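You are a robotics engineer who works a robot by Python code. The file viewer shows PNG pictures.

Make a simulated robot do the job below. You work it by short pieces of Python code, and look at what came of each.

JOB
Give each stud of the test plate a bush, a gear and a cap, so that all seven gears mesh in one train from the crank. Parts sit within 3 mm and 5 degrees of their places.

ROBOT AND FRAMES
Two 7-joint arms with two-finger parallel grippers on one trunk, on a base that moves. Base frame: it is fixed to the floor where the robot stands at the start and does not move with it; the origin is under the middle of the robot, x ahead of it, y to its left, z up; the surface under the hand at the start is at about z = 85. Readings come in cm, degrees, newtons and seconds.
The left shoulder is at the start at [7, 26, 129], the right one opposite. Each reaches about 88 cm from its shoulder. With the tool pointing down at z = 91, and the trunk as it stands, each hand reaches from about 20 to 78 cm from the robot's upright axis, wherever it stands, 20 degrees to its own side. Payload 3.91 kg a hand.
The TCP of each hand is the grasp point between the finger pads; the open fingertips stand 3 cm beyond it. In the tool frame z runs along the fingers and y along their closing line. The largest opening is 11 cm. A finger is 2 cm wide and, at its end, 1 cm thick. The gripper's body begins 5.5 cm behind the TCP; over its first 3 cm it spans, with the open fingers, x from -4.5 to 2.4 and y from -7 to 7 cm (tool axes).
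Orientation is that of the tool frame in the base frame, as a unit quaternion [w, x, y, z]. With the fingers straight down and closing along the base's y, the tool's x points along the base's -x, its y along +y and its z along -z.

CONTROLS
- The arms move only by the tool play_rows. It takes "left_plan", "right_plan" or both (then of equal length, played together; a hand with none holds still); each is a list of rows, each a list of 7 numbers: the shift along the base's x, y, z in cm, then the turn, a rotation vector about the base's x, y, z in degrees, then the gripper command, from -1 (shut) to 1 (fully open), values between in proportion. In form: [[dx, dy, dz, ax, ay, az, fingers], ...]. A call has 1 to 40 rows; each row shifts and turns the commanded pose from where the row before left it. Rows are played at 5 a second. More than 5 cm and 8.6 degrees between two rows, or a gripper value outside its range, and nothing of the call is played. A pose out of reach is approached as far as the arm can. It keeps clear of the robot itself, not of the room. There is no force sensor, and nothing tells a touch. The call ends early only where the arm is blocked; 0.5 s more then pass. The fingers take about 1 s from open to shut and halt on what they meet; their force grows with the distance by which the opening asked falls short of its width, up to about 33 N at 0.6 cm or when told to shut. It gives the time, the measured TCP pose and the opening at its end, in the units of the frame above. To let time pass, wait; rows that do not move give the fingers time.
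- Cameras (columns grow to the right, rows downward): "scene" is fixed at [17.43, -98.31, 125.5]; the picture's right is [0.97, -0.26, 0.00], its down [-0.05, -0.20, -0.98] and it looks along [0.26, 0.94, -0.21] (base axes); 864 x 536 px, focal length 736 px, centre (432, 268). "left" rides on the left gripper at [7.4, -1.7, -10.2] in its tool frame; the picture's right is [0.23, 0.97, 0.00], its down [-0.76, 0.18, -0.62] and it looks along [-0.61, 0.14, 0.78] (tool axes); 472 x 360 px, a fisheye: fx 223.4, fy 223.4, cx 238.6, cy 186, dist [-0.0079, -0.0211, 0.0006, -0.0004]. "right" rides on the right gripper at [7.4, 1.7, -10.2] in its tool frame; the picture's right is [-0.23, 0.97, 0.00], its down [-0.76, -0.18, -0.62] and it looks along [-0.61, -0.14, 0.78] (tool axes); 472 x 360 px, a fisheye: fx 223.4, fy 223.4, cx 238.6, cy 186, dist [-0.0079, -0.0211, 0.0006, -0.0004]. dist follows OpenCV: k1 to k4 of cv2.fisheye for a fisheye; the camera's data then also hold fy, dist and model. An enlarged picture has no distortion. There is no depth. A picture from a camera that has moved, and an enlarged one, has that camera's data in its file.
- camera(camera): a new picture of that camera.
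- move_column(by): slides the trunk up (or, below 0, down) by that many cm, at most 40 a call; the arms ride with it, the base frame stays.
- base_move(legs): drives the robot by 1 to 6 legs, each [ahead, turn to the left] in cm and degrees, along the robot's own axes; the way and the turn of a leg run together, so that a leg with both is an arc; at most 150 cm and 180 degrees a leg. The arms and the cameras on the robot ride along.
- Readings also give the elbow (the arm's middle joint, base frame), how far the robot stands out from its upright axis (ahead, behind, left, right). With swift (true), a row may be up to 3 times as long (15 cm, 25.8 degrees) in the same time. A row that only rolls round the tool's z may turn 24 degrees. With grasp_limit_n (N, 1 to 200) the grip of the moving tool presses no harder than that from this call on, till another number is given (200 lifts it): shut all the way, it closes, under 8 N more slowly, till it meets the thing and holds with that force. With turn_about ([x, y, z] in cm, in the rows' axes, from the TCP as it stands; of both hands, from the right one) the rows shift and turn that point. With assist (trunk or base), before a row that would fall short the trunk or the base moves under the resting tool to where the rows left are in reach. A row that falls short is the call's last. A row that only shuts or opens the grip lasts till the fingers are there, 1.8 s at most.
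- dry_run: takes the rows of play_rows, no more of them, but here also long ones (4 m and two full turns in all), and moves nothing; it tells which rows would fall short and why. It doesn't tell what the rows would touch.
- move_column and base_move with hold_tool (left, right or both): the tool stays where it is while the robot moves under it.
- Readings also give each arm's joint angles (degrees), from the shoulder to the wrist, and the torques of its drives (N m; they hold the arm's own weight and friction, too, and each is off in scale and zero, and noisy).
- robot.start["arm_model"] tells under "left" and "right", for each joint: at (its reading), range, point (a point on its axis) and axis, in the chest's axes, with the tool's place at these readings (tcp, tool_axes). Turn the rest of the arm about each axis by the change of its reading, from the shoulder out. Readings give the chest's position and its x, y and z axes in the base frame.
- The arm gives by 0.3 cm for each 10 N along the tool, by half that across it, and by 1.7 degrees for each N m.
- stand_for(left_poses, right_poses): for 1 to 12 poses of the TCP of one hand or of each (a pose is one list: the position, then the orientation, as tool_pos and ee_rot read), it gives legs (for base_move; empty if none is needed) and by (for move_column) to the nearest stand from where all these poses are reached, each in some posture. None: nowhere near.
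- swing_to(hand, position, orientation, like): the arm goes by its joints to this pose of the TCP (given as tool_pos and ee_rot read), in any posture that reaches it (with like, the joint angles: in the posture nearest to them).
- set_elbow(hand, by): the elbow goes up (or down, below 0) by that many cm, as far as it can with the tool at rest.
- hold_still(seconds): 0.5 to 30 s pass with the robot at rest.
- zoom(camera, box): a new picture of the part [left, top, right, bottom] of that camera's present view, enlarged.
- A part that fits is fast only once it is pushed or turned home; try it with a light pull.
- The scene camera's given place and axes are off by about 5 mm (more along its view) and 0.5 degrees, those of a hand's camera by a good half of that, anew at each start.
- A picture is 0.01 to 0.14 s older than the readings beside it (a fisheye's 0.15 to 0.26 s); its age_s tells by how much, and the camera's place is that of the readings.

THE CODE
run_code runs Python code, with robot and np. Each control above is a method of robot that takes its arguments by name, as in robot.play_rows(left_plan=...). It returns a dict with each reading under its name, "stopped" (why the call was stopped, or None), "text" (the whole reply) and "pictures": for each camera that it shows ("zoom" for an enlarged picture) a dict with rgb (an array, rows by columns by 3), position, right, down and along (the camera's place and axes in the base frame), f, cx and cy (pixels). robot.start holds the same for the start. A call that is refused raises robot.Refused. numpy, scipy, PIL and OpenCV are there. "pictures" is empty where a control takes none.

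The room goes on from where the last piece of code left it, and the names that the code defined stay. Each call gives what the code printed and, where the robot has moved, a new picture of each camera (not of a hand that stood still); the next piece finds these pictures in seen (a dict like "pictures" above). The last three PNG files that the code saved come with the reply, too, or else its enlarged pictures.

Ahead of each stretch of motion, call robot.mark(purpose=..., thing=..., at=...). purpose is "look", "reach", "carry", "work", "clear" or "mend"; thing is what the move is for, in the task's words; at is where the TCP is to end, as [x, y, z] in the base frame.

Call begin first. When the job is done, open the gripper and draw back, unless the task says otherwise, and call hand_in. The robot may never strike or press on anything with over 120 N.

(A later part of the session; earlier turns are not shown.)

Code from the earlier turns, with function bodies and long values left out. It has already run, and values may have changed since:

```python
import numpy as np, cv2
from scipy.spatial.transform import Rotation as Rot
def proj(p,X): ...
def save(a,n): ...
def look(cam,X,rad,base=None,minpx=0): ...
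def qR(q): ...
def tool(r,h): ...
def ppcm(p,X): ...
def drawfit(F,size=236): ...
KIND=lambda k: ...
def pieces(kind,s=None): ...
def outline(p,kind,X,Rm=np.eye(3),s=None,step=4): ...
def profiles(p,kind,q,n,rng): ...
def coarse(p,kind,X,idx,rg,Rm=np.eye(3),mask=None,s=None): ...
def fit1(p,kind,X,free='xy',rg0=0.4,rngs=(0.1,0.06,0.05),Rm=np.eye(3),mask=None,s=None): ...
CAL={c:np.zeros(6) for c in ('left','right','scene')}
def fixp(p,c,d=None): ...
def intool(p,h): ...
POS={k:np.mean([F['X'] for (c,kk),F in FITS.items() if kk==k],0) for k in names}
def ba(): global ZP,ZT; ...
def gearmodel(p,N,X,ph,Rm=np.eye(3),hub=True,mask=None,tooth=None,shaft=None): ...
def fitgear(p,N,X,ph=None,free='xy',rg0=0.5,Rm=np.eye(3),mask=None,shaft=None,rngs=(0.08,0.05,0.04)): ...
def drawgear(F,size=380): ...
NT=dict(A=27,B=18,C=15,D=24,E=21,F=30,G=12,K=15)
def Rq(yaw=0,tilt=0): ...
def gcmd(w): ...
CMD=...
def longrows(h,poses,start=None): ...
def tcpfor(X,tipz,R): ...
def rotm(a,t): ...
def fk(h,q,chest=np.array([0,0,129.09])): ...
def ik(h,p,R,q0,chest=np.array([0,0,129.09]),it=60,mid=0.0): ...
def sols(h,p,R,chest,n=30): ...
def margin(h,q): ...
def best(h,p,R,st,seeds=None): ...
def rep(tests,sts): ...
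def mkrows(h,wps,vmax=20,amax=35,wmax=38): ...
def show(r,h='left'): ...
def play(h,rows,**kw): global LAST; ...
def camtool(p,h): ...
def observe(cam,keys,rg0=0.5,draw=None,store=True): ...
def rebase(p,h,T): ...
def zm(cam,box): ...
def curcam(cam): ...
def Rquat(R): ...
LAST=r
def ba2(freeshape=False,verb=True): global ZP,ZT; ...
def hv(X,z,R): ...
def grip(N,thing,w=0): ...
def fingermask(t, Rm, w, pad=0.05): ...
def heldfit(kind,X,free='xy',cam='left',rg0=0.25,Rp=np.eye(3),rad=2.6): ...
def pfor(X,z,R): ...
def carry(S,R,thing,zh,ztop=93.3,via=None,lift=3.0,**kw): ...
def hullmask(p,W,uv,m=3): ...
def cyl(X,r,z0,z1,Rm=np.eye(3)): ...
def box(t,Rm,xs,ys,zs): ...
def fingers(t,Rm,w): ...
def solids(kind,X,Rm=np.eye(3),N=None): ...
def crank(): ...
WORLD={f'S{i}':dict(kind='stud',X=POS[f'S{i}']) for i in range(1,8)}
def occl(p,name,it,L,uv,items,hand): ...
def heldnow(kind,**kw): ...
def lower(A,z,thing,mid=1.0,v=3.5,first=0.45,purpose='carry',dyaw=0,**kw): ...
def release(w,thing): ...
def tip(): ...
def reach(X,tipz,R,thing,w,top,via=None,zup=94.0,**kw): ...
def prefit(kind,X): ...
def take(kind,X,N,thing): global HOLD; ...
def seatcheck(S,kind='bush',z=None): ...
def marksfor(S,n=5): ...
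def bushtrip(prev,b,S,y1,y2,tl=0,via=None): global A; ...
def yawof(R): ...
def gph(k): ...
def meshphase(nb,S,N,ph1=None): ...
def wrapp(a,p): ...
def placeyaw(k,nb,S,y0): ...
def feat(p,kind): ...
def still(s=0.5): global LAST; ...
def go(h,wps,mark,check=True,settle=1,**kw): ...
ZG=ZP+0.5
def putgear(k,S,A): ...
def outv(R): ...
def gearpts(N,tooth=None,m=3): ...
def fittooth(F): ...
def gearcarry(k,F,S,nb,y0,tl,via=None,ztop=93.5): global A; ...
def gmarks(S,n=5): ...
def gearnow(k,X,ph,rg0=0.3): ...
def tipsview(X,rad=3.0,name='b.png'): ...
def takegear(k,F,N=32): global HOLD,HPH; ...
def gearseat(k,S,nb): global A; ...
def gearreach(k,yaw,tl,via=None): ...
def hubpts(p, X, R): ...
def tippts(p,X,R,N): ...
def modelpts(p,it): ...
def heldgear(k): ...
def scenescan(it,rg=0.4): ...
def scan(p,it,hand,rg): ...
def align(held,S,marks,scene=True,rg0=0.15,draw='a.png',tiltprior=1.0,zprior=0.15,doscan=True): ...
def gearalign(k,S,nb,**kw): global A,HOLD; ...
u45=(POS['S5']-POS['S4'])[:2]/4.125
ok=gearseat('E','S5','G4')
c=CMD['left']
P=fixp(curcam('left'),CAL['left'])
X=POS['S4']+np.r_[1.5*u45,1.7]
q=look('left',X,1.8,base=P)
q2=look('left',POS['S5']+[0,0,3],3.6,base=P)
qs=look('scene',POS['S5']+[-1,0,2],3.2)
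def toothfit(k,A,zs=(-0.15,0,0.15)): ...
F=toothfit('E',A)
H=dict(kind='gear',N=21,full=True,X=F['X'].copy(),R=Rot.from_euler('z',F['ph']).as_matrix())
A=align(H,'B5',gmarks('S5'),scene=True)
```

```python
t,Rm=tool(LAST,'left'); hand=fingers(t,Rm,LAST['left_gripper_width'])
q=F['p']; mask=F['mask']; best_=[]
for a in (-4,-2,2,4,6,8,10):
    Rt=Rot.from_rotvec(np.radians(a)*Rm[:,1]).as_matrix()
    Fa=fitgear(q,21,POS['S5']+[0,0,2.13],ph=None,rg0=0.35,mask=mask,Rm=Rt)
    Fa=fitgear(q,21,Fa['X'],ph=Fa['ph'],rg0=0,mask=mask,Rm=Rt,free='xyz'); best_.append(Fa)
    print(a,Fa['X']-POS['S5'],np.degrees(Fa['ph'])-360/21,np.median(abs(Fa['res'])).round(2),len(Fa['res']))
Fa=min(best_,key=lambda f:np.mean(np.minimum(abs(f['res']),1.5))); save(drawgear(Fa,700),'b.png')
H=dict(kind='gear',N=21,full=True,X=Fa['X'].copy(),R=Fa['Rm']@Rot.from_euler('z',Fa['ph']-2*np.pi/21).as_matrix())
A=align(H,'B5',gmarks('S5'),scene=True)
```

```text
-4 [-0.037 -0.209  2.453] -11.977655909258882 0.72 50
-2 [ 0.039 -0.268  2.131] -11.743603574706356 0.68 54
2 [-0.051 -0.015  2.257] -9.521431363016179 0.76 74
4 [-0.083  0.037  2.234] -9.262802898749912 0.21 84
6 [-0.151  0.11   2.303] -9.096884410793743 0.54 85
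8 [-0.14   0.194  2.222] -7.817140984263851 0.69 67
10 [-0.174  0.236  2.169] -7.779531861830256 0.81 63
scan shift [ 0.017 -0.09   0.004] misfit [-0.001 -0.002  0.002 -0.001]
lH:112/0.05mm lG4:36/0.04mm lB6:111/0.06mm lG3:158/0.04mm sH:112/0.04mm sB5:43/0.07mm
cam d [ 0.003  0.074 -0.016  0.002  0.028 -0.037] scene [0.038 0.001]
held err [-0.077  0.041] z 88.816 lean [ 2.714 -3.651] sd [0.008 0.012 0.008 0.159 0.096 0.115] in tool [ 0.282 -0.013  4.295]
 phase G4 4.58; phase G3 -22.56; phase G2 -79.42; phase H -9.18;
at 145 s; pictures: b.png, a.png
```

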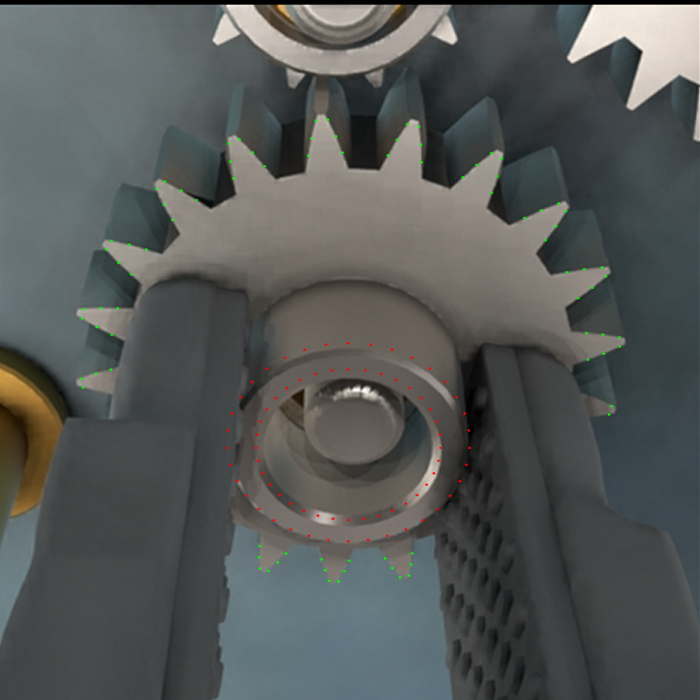

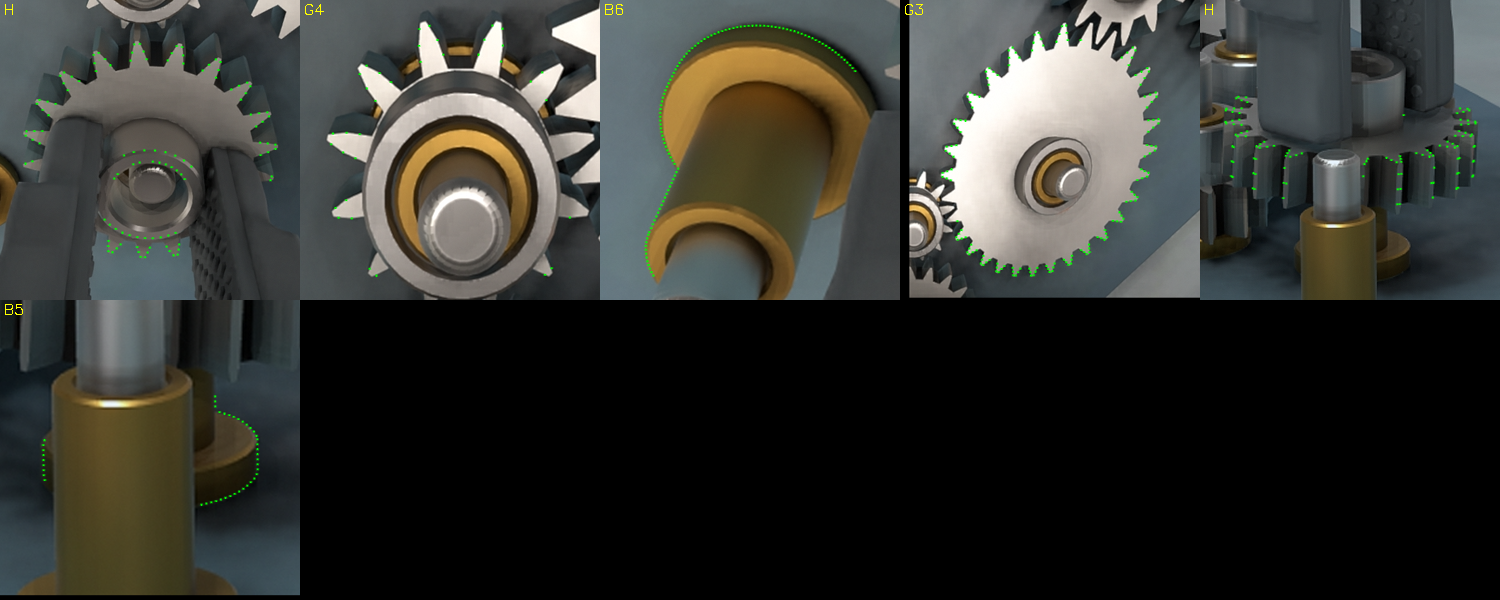

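```python
def repose(A,Xd,Rd,v=1.2,purpose='mend',thing='gear',settle=3):
    H=A['it']['H']; Q=Rd@H['R'].T; c=CMD['left']; tt=A['tcp']
    p=c['p']+(Xd+Q@(tt-H['X'])-tt)
    rows=mkrows('left',[dict(p=p,R=Q@c['R'],v=v)],wmax=10); rows+=[[0,0,0,0,0,0,rows[-1][6]]]*settle
    robot.mark(purpose=purpose,thing=thing,at=p.tolist()); return play('left',rows)
def heldfrom(A):
    # the held gear's full pose in the tool frame
    t,Rm=tool(LAST,'left'); return A['hold'].copy(),Rm.T@A['it']['H']['R']
HOLD,HR=heldfrom(A)
def heldfull(k):
    t,Rm=tool(LAST,'left'); return dict(kind='gear',N=NT[k],full=True,X=t+Rm@HOLD,R=Rm@HR)
def meshoff(A,nb):
    a,b=A['it'][nb],A['it']['H']; d=(b['X']+b['R']@[0,0,0.3]-a['X'])[:2]; al=np.degrees(np.arctan2(d[1],d[0]))
    u=(A['ph',nb]-al)*a['N']/360+(A['ph','H']-al-180)*b['N']/360-0.5
    return wrapp(u,1)*0.785,np.linalg.norm(d)-0.125*(a['N']+b['N'])
print('tooth off the gap centre (cm), extra distance',meshoff(A,'G4'))
phd=A['ph','H']-wrapp(A['ph','H']-meshphase('G4','S5',21,A['ph','G4']),360/21); print(phd)
r=repose(A,np.r_[POS['S5'][:2]+0.04*u45,88.75],Rot.from_euler('z',phd,degrees=True).as_matrix())
A=align(heldfull('E'),'B5',gmarks('S5'),scene=True,tiltprior=2); print(meshoff(A,'G4'))
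```

```text
tooth off the gap centre (cm), extra distance (np.float64(0.10851668566086836), np.float64(-0.09383182225202713))
-11.648353113384944
t=146.8 stopped=None pos=[37.06 13.98 93.07] d=[ 0.113  0.117 -0.036] drot=[-0.09 -0.06  0.05] w=2.24 q=[79.8, 20.5, -115.8, 120.7, -65.0, -26.1, 130.7] chest=[0.12, 0.01, 135.83]
scan shift [-0.012 -0.042  0.004] misfit [-0.012 -0.016  0.019 -0.01 ]
lH:95/0.04mm lG4:35/0.05mm lB6:116/0.06mm lG3:158/0.03mm sH:111/0.07mm sB5:46/0.05mm
cam d [-0.082 -0.051 -0.035 -0.178 -0.037  0.089] scene [ 0.    -0.001]
held err [0.041 0.033] z 88.776 lean [-0.075  0.136] sd [0.008 0.013 0.008 0.164 0.099 0.119] in tool [ 0.297 -0.019  4.271]
 phase G4 4.58; phase G3 -22.57; phase G2 -79.42; phase H -11.68;
(np.float64(-0.08571354828882971), np.float64(-0.010881407649058872))
at 147 s; pictures: scene, left, a.png
```

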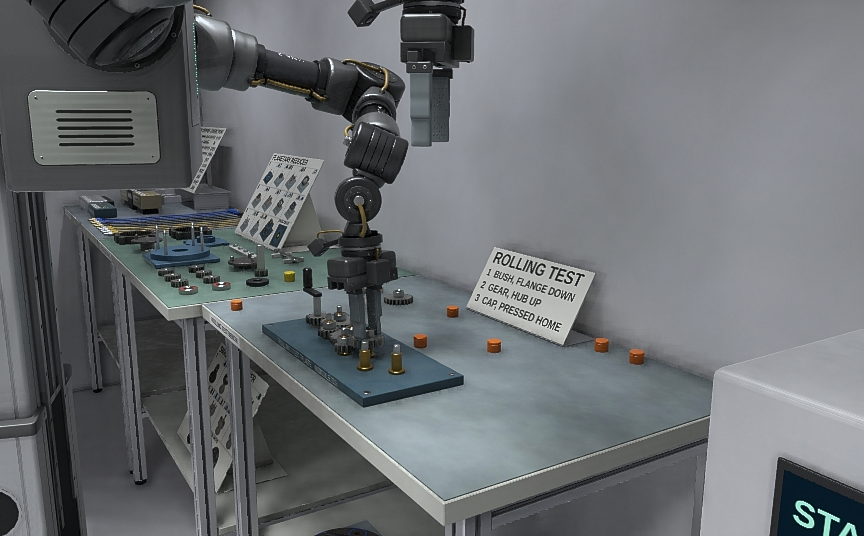

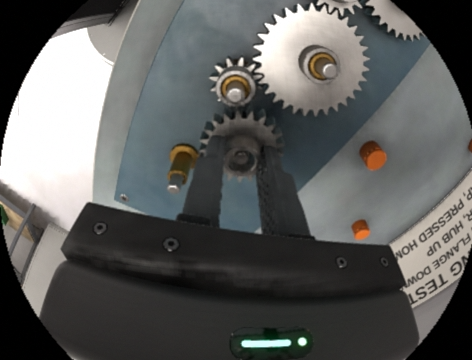

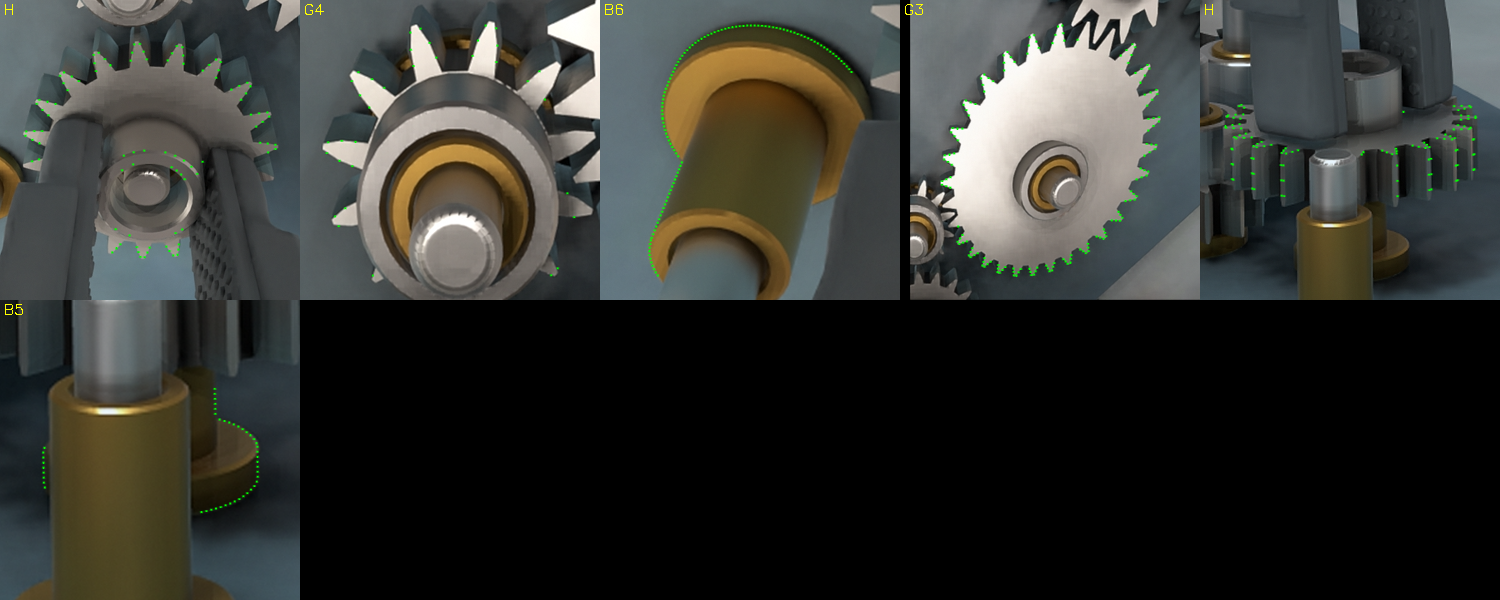

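```python
HOLD,HR=heldfrom(A)
A['err']=A['err']-0.04*u45-np.array([0,-0.015])
r=lower(A,87.9,'gear',mid=0.5,v=1.5,dyaw=0.5,first=0.25,settle=2)
A=align(heldfull('E'),'B5',gmarks('S5'),scene=True,tiltprior=2); print(meshoff(A,'G4'))
```

```text
t=148.1 stopped=None pos=[37.06 13.83 92.18] d=[ 0.124  0.04  -0.05 ] drot=[-0.09 -0.06 -0.45] w=2.24 q=[78.7, 20.4, -116.0, 119.4, -64.3, -26.7, 129.4] chest=[0.11, 0.03, 135.83]
scan shift [-0.004 -0.029 -0.006] misfit [-0.007 -0.009  0.011 -0.006]
lH:106/0.04mm lG4:34/0.04mm lB6:103/0.05mm lG3:156/0.05mm sH:109/0.05mm sB5:26/0.07mm
cam d [-0.05   0.037 -0.006 -0.149 -0.026  0.085] scene [ 0.    -0.002]
held err [ 0.065 -0.019] z 87.916 lean [-0.039  0.125] sd [0.008 0.012 0.008 0.163 0.098 0.117] in tool [ 0.302 -0.021  4.264]
 phase G4 4.55; phase G3 -22.58; phase G2 -79.42; phase H -11.67;
(np.float64(-0.05550913955921119), np.float64(0.04002195210952575))
at 148 s; pictures: scene, left, a.png
```

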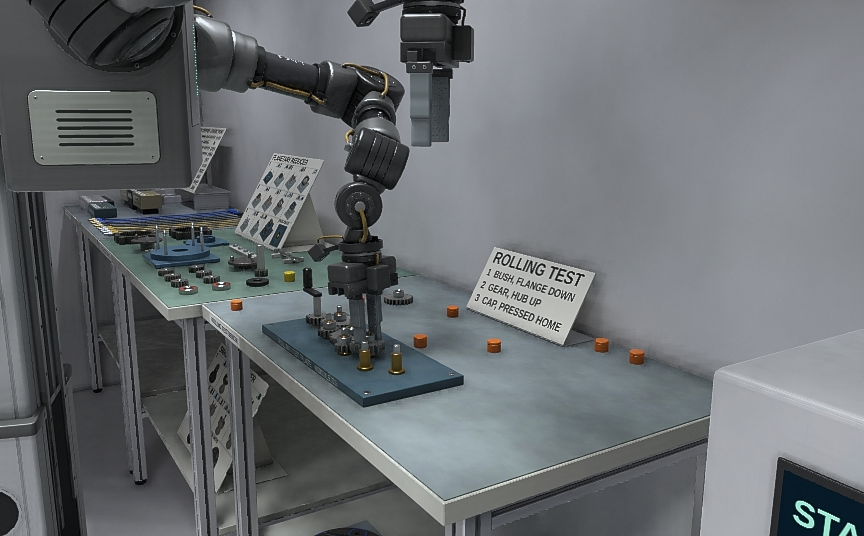

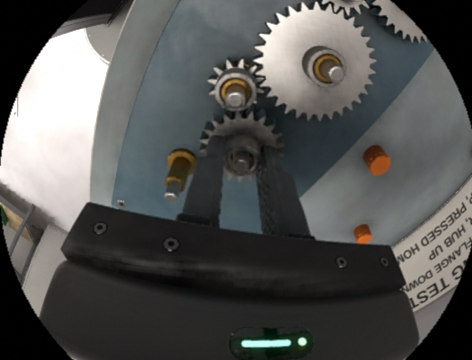

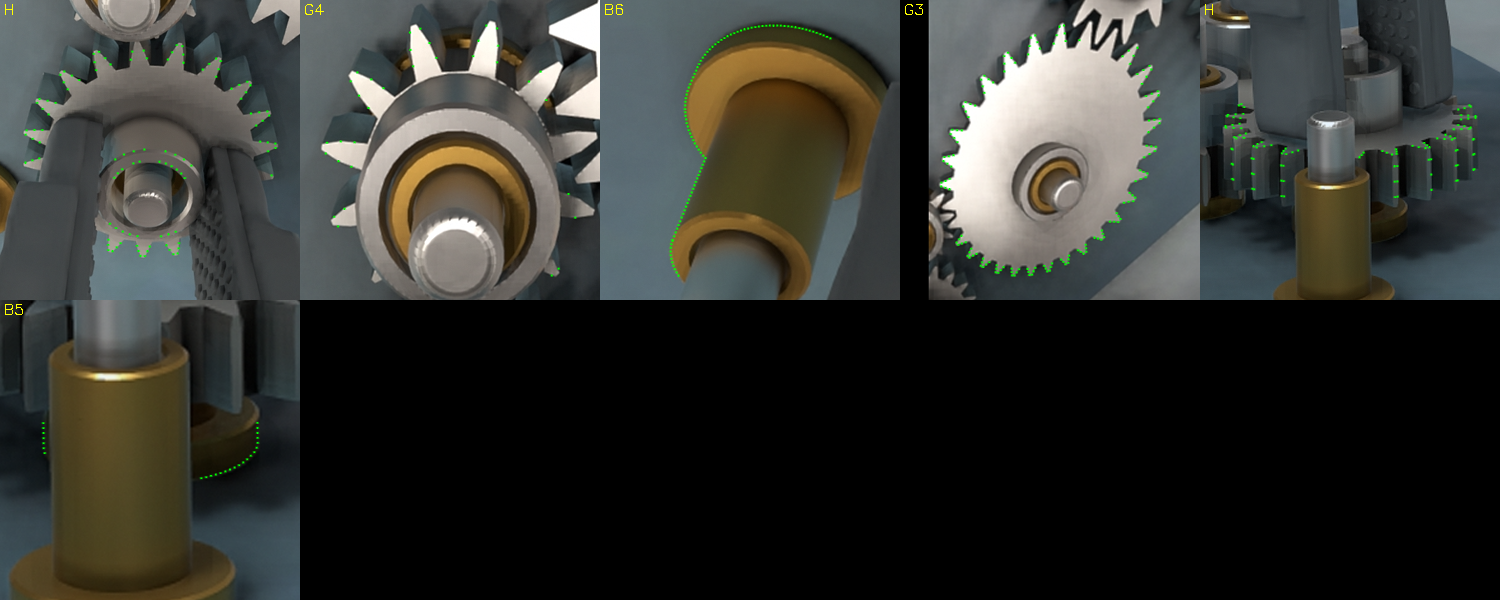

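```python
c=CMD['left']
r=go('left',[dict(p=c['p']+[-0.01,0,ZG-0.06-A['z']],v=2)],('carry','gear'),settle=2)
A=align(heldfull('E'),'B5',gmarks('S5'),scene=True,tiltprior=2); print(meshoff(A,'G4'),'above seat',A['z']-ZG)
qs=look('scene',POS['S5']+[-1,0,2],4); save(qs['rgb'],'b.png')
```

```text
t=149.2 stopped=None pos=[37.17 13.86 91.35] d=[0.244 0.07  0.01 ] drot=[-0.1  -0.06 -0.35] w=2.24 q=[77.6, 20.5, -116.2, 118.1, -63.7, -27.3, 128.0] chest=[-0.05, 0.11, 135.86]
scan shift [-0.016  0.002  0.034] misfit [-0.002 -0.003  0.003 -0.002]
lH:66/0.02mm lB5:20/0.07mm lG4:33/0.06mm lB6:108/0.08mm lG3:156/0.04mm sH:99/0.04mm
cam d [-0.149 -0.031 -0.041 -0.093  0.025  0.126] scene [ 0.005 -0.003]
held err [ 0.057 -0.029] z 87.071 lean [-0.034  0.158] sd [0.009 0.011 0.013 0.184 0.098 0.122] in tool [ 0.314 -0.024  4.233]
 phase G4 4.72; phase G3 -22.48; phase G2 -79.42; phase H -11.52;
(np.float64(-0.05469449902871678), np.float64(0.03298752472323674)) above seat -0.015680788778979604
at 149 s; pictures: scene, left, a.png, b.png
```

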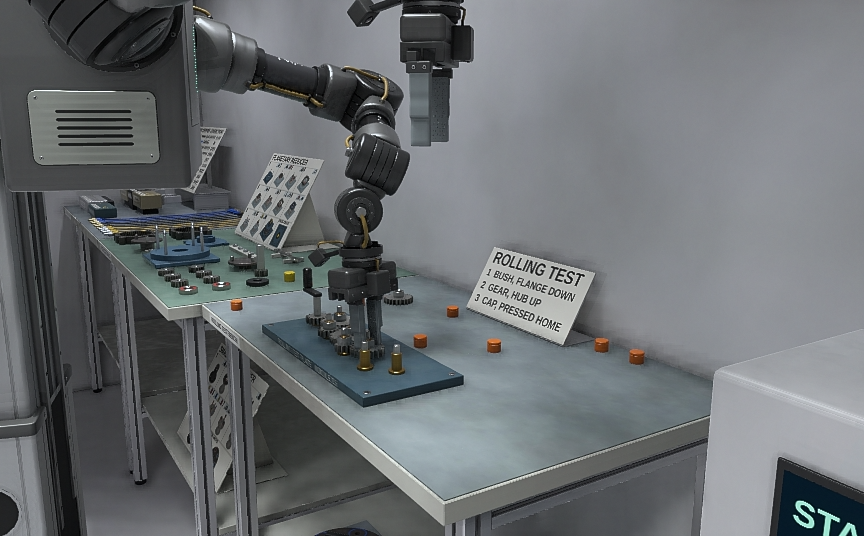

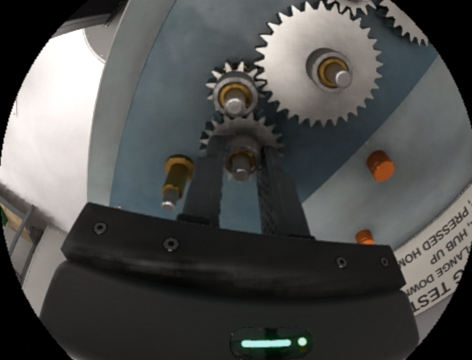

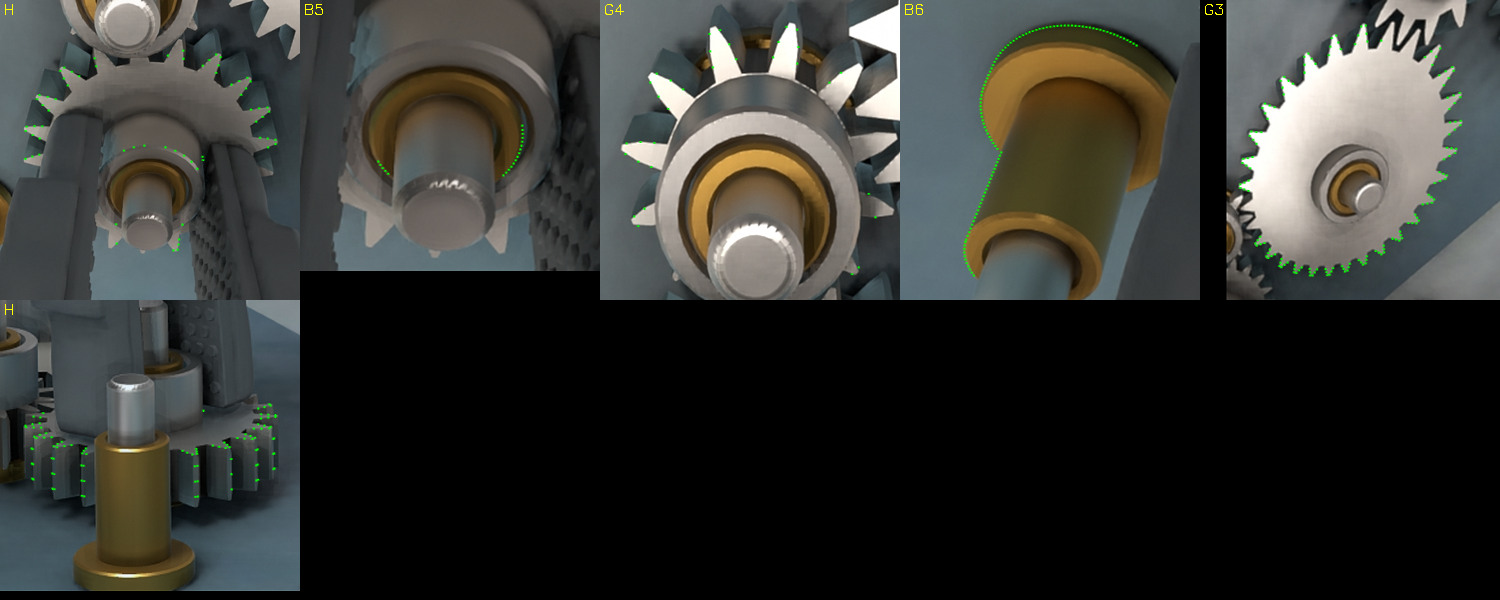

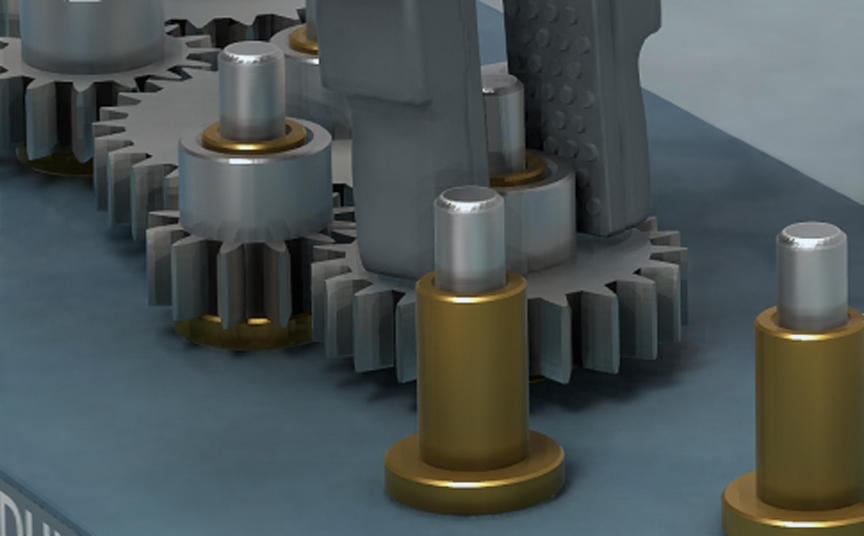

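```python
release(3.8,'gear'); putgear('E','S5',A)
F=gearreach('D',-15,0)
if F: gearcarry('D',F,'S6','G5',-58,0); print(meshoff(A,'G5'))
```

```text
t=150.1 stopped=None pos=[37.14 13.88 91.35] d=[0.214 0.09  0.01 ] drot=[-0.1  -0.05 -0.2 ] w=3.86 q=[77.8, 20.1, -117.3, 117.8, -62.6, -27.4, 128.2] chest=[-0.08, -0.09, 136.25]
t=154.4 stopped=None pos=[51.16 52.67 89.36] d=[ 0.293  0.085 -0.066] drot=[-0.13 -0.1  -0.4 ] w=3.84 q=[80.0, 51.9, -120.0, 69.4, -52.0, 6.6, 96.3] chest=[0.02, 0.04, 135.7]
gear in tool [ 0.099 -0.039  4.276] moved [0.195 0.064 0.078] phase 9.44 was 9.61 res 0.08 91
t=155.1 stopped=None pos=[51.18 52.69 89.35] d=[ 0.313  0.105 -0.076] drot=[-0.13 -0.1  -0.29] w=2.28 q=[80.0, 51.8, -120.0, 69.2, -52.0, 6.7, 96.3] chest=[0.01, 0.04, 135.7]
gear in tool [ 0.122 -0.022  4.263] moved [0.002 0.043 0.003] phase 9.56 was 9.44 res 0.07 93
yaw -51.1120312346069
t=159.2 stopped=None pos=[35.8   8.16 95.69] d=[ 0.041 -0.097 -0.123] drot=[-0.05 -0.1   0.03] w=2.28 q=[85.1, 7.1, -116.8, 118.4, -67.7, -17.2, 147.9] chest=[0.02, -0.08, 136.07]
scan shift [-0.004  0.011 -0.021] misfit [-0.006 -0.009  0.011 -0.006]
lH:134/0.02mm lG5:99/0.01mm lG4:38/0.04mm lG3:156/0.07mm sH:153/0.03mm sB6:119/0.08mm
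cam d [ 0.055  0.141 -0.077  0.079 -0.005 -0.048] scene [ 0.007 -0.006]
held err [0.097 0.055] z 91.343 lean [-0.027 -0.168] sd [0.008 0.023 0.011 0.127 0.087 0.098] in tool [ 0.124 -0.025  4.264]
 phase G5 -11.28; phase G4 4.47; phase G3 -22.56; phase G2 -79.42; phase H -26.3;
mesh error deg 0.17
(np.float64(-0.05005920005716729), np.float64(-0.06481773386674305))
at 159 s; pictures: scene, left, c.png, a.png
```

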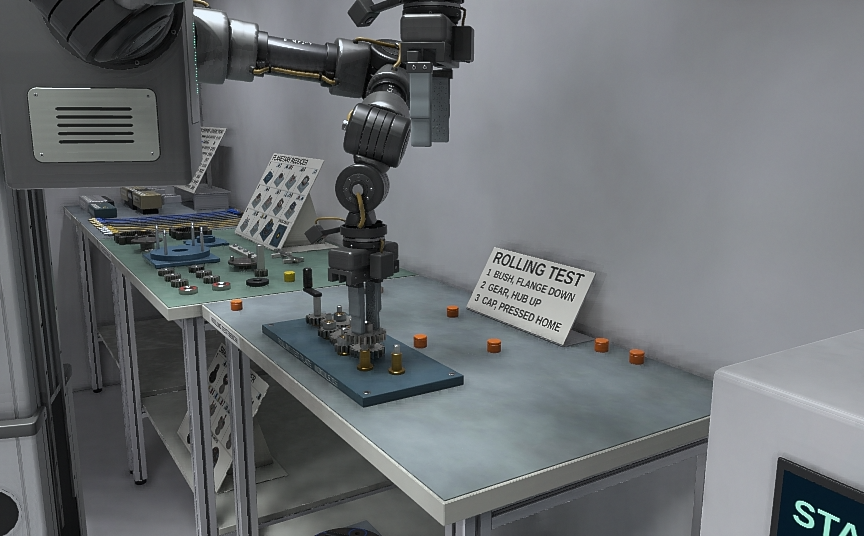

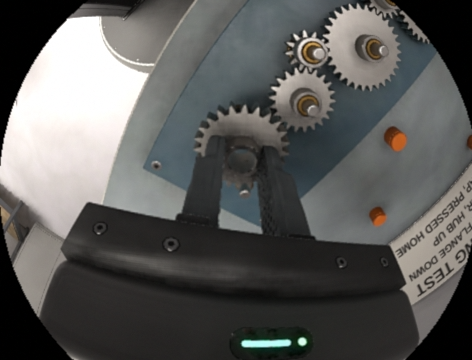

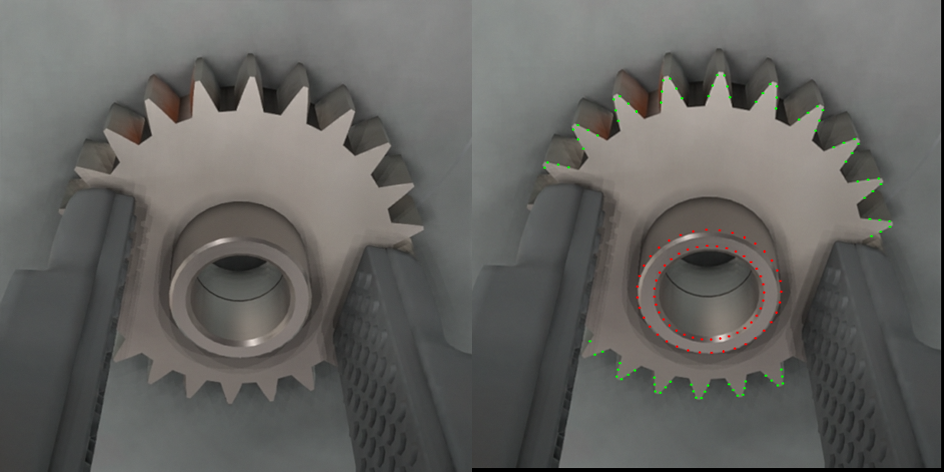

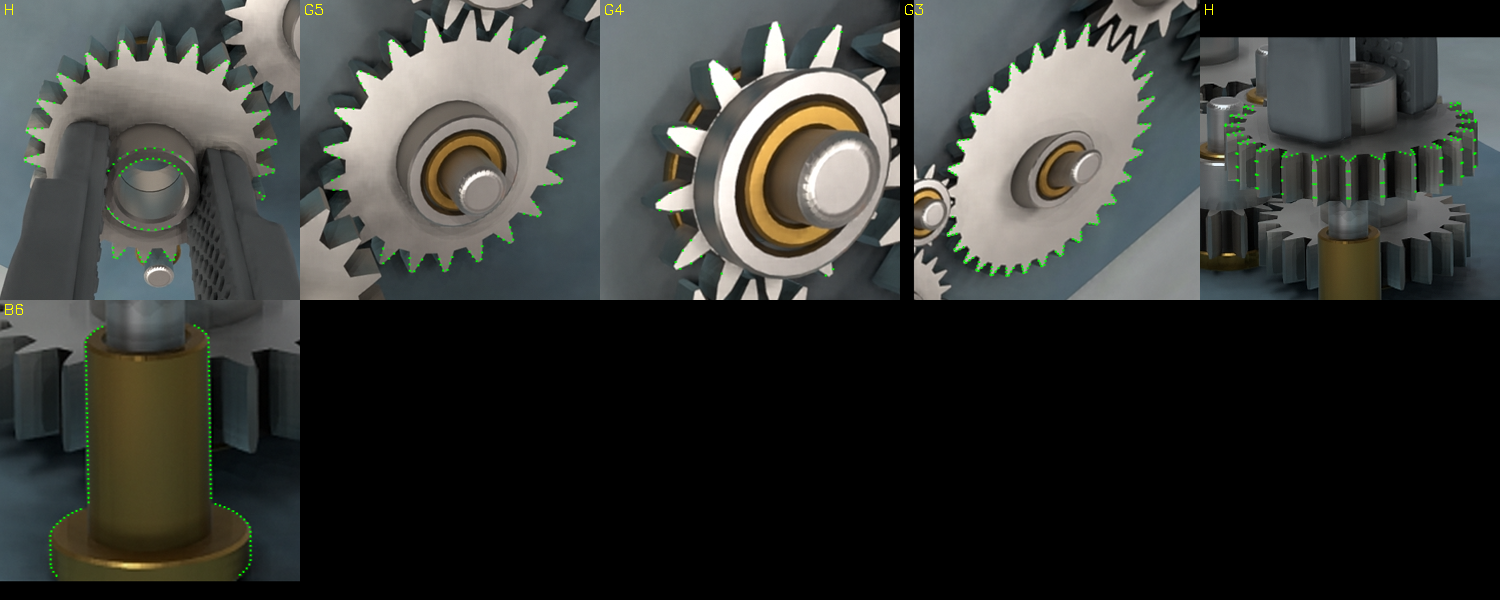

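```python
def fitq(A):
    for c,k,q,L,e,n,sc in A['D']:
        if c=='left' and k=='H':
            H=A['it']['H']; return np.median(abs(((proj(fixp(q,CAL['left'],A['v'][:6]),H['X']+L@H['R'].T)-e)*n).sum(1)))/sc
def gearseat(k,S,nb):
    global A,HOLD,HR
    HOLD,HR=heldfrom(A)
    r=lower(A,88.9,'gear',mid=0.7,v=3.0,dyaw=-A['mesh'],first=0.6,settle=2)
    if r is None or r['stopped']: return False
    A=align(heldfull(k),'B'+S[1],gmarks(S),scene=True,tiltprior=2); mo=meshoff(A,nb); print(mo,fitq(A))
    if A['z']>89.1 or abs(mo[0])>0.09 or fitq(A)>0.009 or np.linalg.norm(A['tilt'])>1.5: print('CHECK'); return False
    c=CMD['left']; e=np.clip(A['err']+np.radians(A['tilt'])*0.7,-0.08,0.08)*0.6
    r=go('left',[dict(p=c['p']+[-e[0],-e[1],-0.3],v=2),dict(p=c['p']+[-e[0],-e[1],ZG-0.06-A['z']],v=2.2)],('carry','gear'),settle=2)
    A=align(heldfull(k),'B'+S[1],gmarks(S),scene=True,tiltprior=2); print(meshoff(A,nb),'above seat',A['z']-ZG)
    X=(POS[S]*WORLD[nb]['N']+WORLD[nb]['X']*NT[k])/(NT[k]+WORLD[nb]['N']); X[2]=88.3
    q=look('left',X,2.8,base=fixp(curcam('left'),CAL['left'])); qs=look('scene',POS[S]+[0,0,2],4)
    save(np.hstack([cv2.resize(q['rgb'],(536,536)),qs['rgb']]),'b.png')
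    return A['z']-ZG<0.15
ok=gearseat('D','S6','G5'); print(ok)
```

```text
t=160.9 stopped=None pos=[35.78  8.33 93.21] d=[ 0.118  0.126 -0.159] drot=[-0.05 -0.1   0.2 ] w=2.28 q=[82.0, 7.1, -118.1, 115.4, -66.5, -19.5, 145.1] chest=[0.03, -0.07, 136.07]
scan shift [ 0.023 -0.058 -0.062] misfit [-0.001 -0.002  0.002 -0.001]
lH:125/0.06mm lB7:78/0.08mm lG5:97/0.02mm lG4:36/0.02mm lG3:157/0.05mm sH:156/0.03mm sB6:92/0.08mm
cam d [-0.011  0.01   0.026 -0.065 -0.049 -0.135] scene [ 0.    -0.003]
held err [0.037 0.039] z 88.933 lean [-0.062 -0.167] sd [0.007 0.011 0.007 0.13  0.088 0.095] in tool [ 0.103 -0.015  4.312]
 phase G5 -11.34; phase G4 4.48; phase G3 -22.64; phase G2 -79.42; phase H -26.36;
(np.float64(0.011103244402128563), np.float64(-0.05425187475728066)) 0.005592988221163081
t=162.4 stopped=None pos=[35.74  8.17 91.36] d=[ 0.1   -0.012 -0.102] drot=[-0.05 -0.1   0.2 ] w=2.28 q=[79.6, 6.9, -119.1, 112.9, -65.4, -21.1, 142.9] chest=[0.04, -0.08, 136.07]
scan shift [-0.001 -0.052 -0.026] misfit [ 0.002  0.003 -0.004  0.002]
lH:106/0.03mm lB6:14/0.06mm lB7:61/0.07mm lG5:96/0.01mm lG4:36/0.04mm lG3:153/0.04mm sH:154/0.05mm
cam d [-0.039  0.13  -0.023 -0.016 -0.008 -0.251] scene [-0.01  -0.001]
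held err [-0.061  0.008] z 87.063 lean [-0.134 -0.105] sd [0.01  0.008 0.013 0.128 0.086 0.082] in tool [ 0.116 -0.018  4.276]
 phase G5 -11.78; phase G4 4.25; phase G3 -22.8; phase G2 -79.42; phase H -26.47;
(np.float64(0.059561280951762746), np.float64(0.022246825540251258)) above seat -0.023489371374935786
True
at 162 s; pictures: scene, left, a.png, b.png
```

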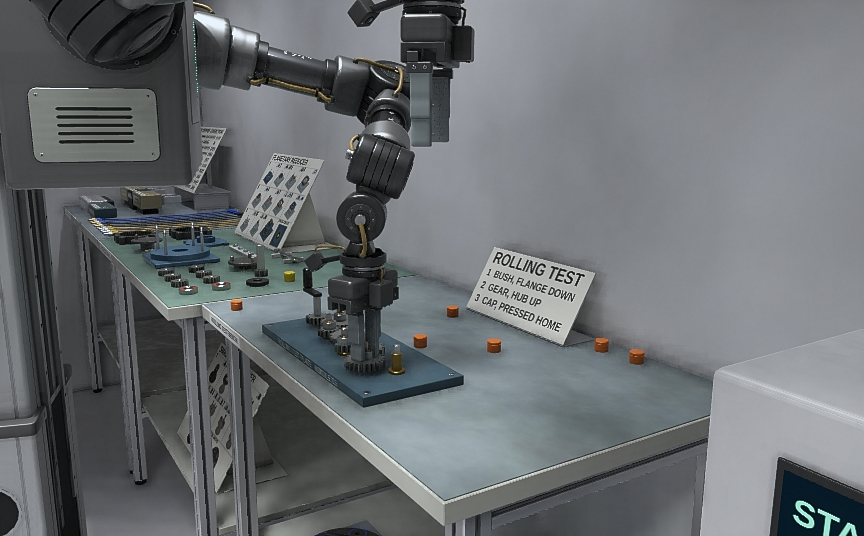

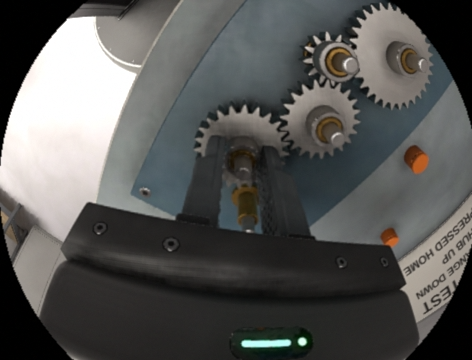

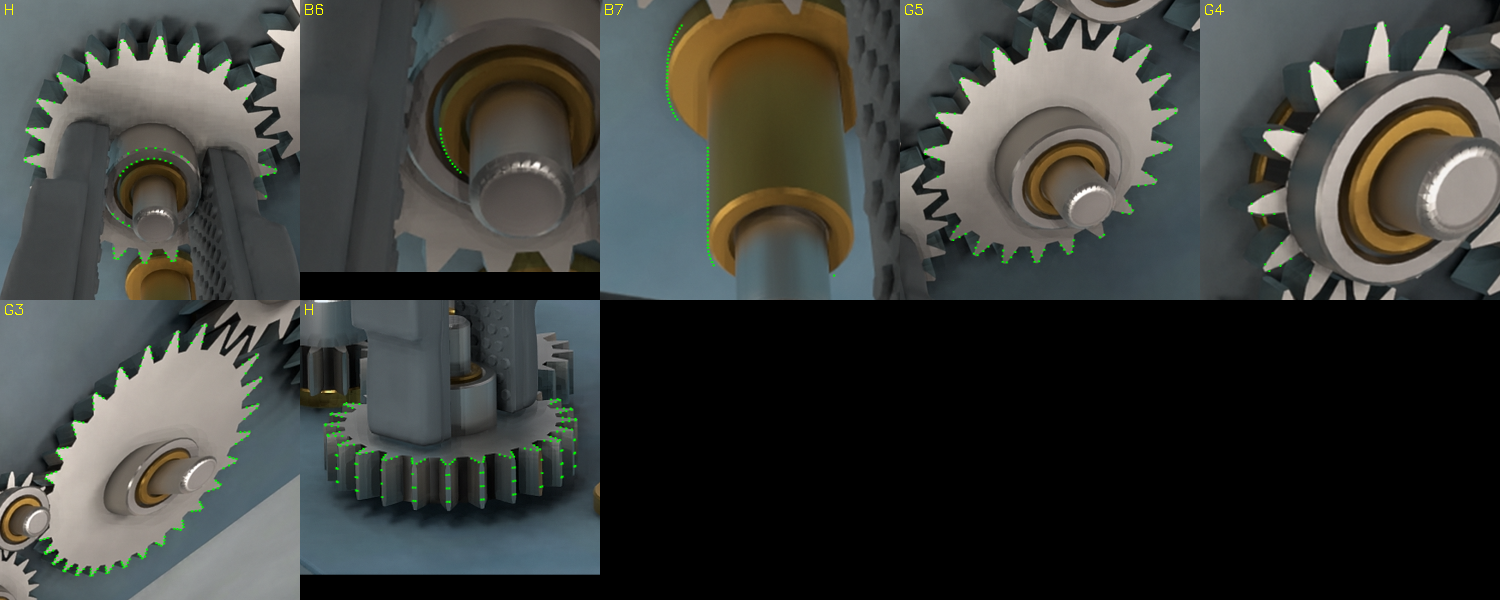

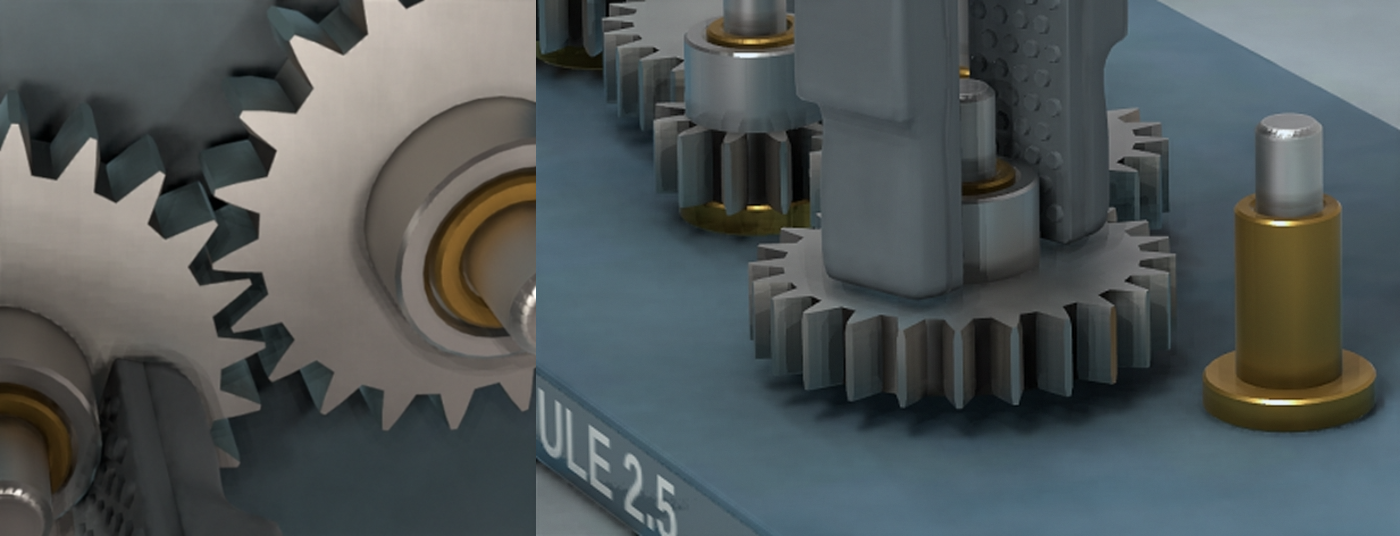

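```python
release(3.8,'gear'); putgear('D','S6',A)
F=gearreach('B',-5,0)
if F: gearcarry('B',F,'S7','G6',-55,0); print(meshoff(A,'G6'))
```

```text
t=163.0 stopped=None pos=[35.75  8.15 91.36] d=[ 0.11  -0.032 -0.102] drot=[-0.05 -0.1   0.2 ] w=3.77 q=[79.6, 7.0, -119.0, 112.8, -65.4, -21.1, 142.7] chest=[-0.0, -0.09, 136.08]
t=167.9 stopped=None pos=[47.12 62.32 89.15] d=[ 0.093 -0.086 -0.276] drot=[ 0.23 -0.01 -0.39] w=3.89 q=[76.1, 58.3, -118.6, 59.3, -50.5, 12.5, 92.3] chest=[0.07, 0.0, 136.32]
gear in tool [0.084 0.062 4.224] moved [ 0.016  0.001 -0.079] phase 2.86 was 2.87 res 0.16 66
t=168.7 stopped=None pos=[47.13 62.35 89.14] d=[ 0.103 -0.056 -0.286] drot=[ 0.11 -0.   -0.39] w=2.26 q=[76.1, 58.2, -118.6, 59.2, -50.5, 12.6, 92.2] chest=[0.06, 0.0, 136.32]
gear in tool [ 0.097 -0.029  4.213] moved [-0.012 -0.068  0.001] phase 2.86 was 2.86 res 0.12 52
yaw -61.027765401435204
t=173.5 stopped=None pos=[40.13  5.37 95.6 ] d=[ 0.009 -0.001 -0.163] drot=[-0.06 -0.1  -0.05] w=2.26 q=[84.9, 5.0, -113.2, 107.2, -68.8, -11.7, 129.9] chest=[-0.06, -0.01, 135.62]
scan shift [ 0.068 -0.02  -0.039] misfit [ 0.027  0.032 -0.041  0.02 ]
lH:84/0.09mm lB7:60/0.10mm lG6:130/0.03mm lG5:102/0.02mm sH:83/0.10mm sB7:116/0.06mm
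cam d [ 0.149 -0.011 -0.01   0.071  0.051  0.033] scene [ 0.032 -0.002]
held err [ 0.219 -0.043] z 91.319 lean [-0.403  0.947] sd [0.008 0.018 0.012 0.278 0.23  0.155] in tool [0.026 0.003 4.26 ]
 phase G6 -26.37; phase G5 -11.64; phase G4 3.95; phase G3 -22.56; phase G2 -79.42; phase H -52.32;
mesh error deg 0.58
(np.float64(-0.09461492899482722), np.float64(0.26856849515560555))
at 174 s; pictures: scene, left, c.png, a.png
```

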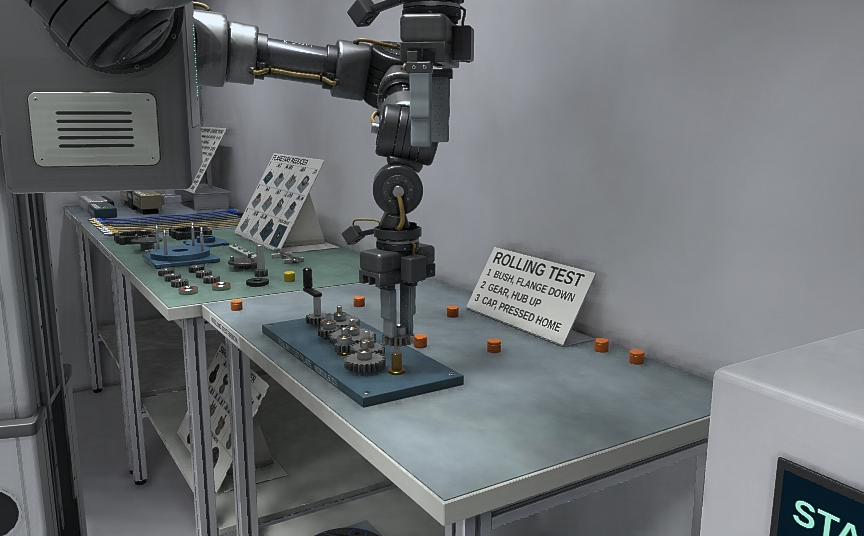

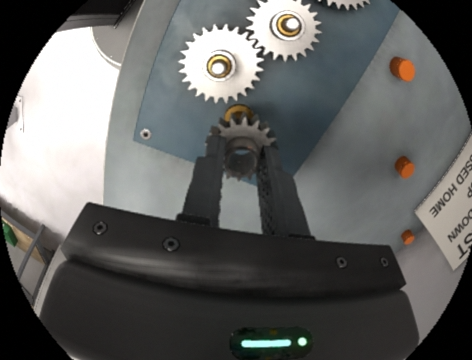

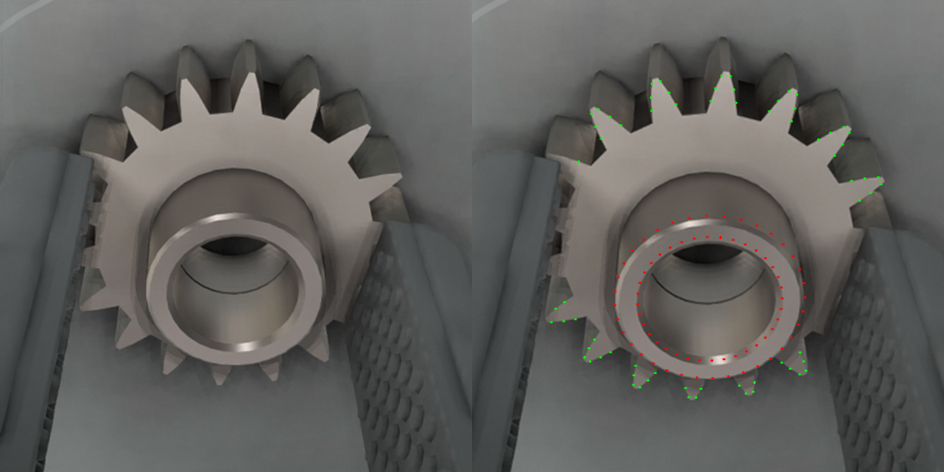

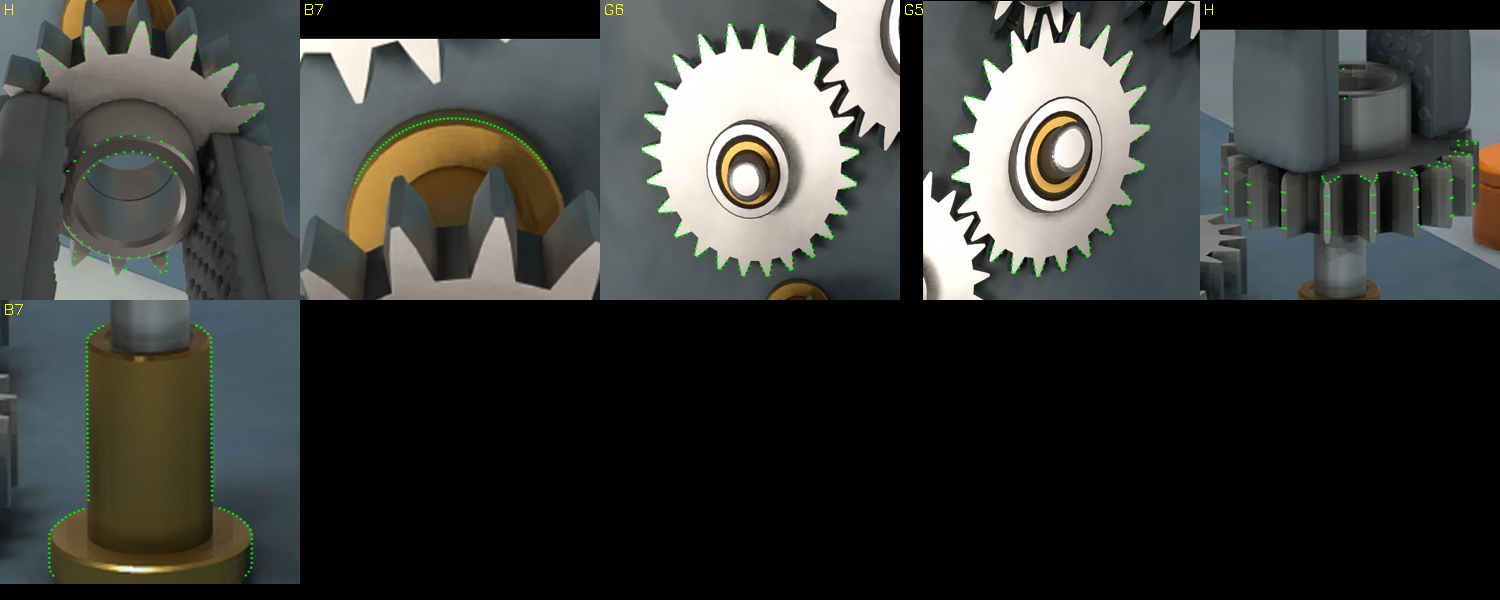

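```python
def gmarks(S,n=4):
    st=sorted([f'S{i}' for i in range(1,8)],key=lambda k:np.linalg.norm(POS[k]-POS[S]))[1:4]
    return marksfor(S,n-1)+st
gearalign('B','S7','G6',tiltprior=1.5); print(meshoff(A,'G6'),[ (k,(A['it'][k]['X']-WORLD[k]['X'])[:2]) for k in ('G6','G5')])
```

```text
scan shift [ 0.117 -0.019 -0.027] misfit [ 0.029  0.036 -0.045  0.022]
lH:86/0.08mm lB7:58/0.08mm lG6:130/0.03mm lG5:100/0.02mm lS6:79/0.22mm lS5:88/0.21mm sH:71/0.13mm sB7:117/0.06mm
cam d [ 0.095 -0.031 -0.013  0.059 -0.034  0.253] scene [ 0.031 -0.001]
held err [ 0.178 -0.036] z 91.342 lean [-0.011  0.851] sd [0.007 0.016 0.011 0.296 0.246 0.127] in tool [ 0.049 -0.017  4.242]
 phase G6 -26.16; phase G5 -11.41; phase G4 3.95; phase H -52.35;
mesh error deg 0.84
(np.float64(-0.0969060904540284), np.float64(0.2368056921384163)) [('G6', array([-0.091, -0.016])), ('G5', array([-0.032, -0.024]))]
at 174 s; pictures: a.png
```

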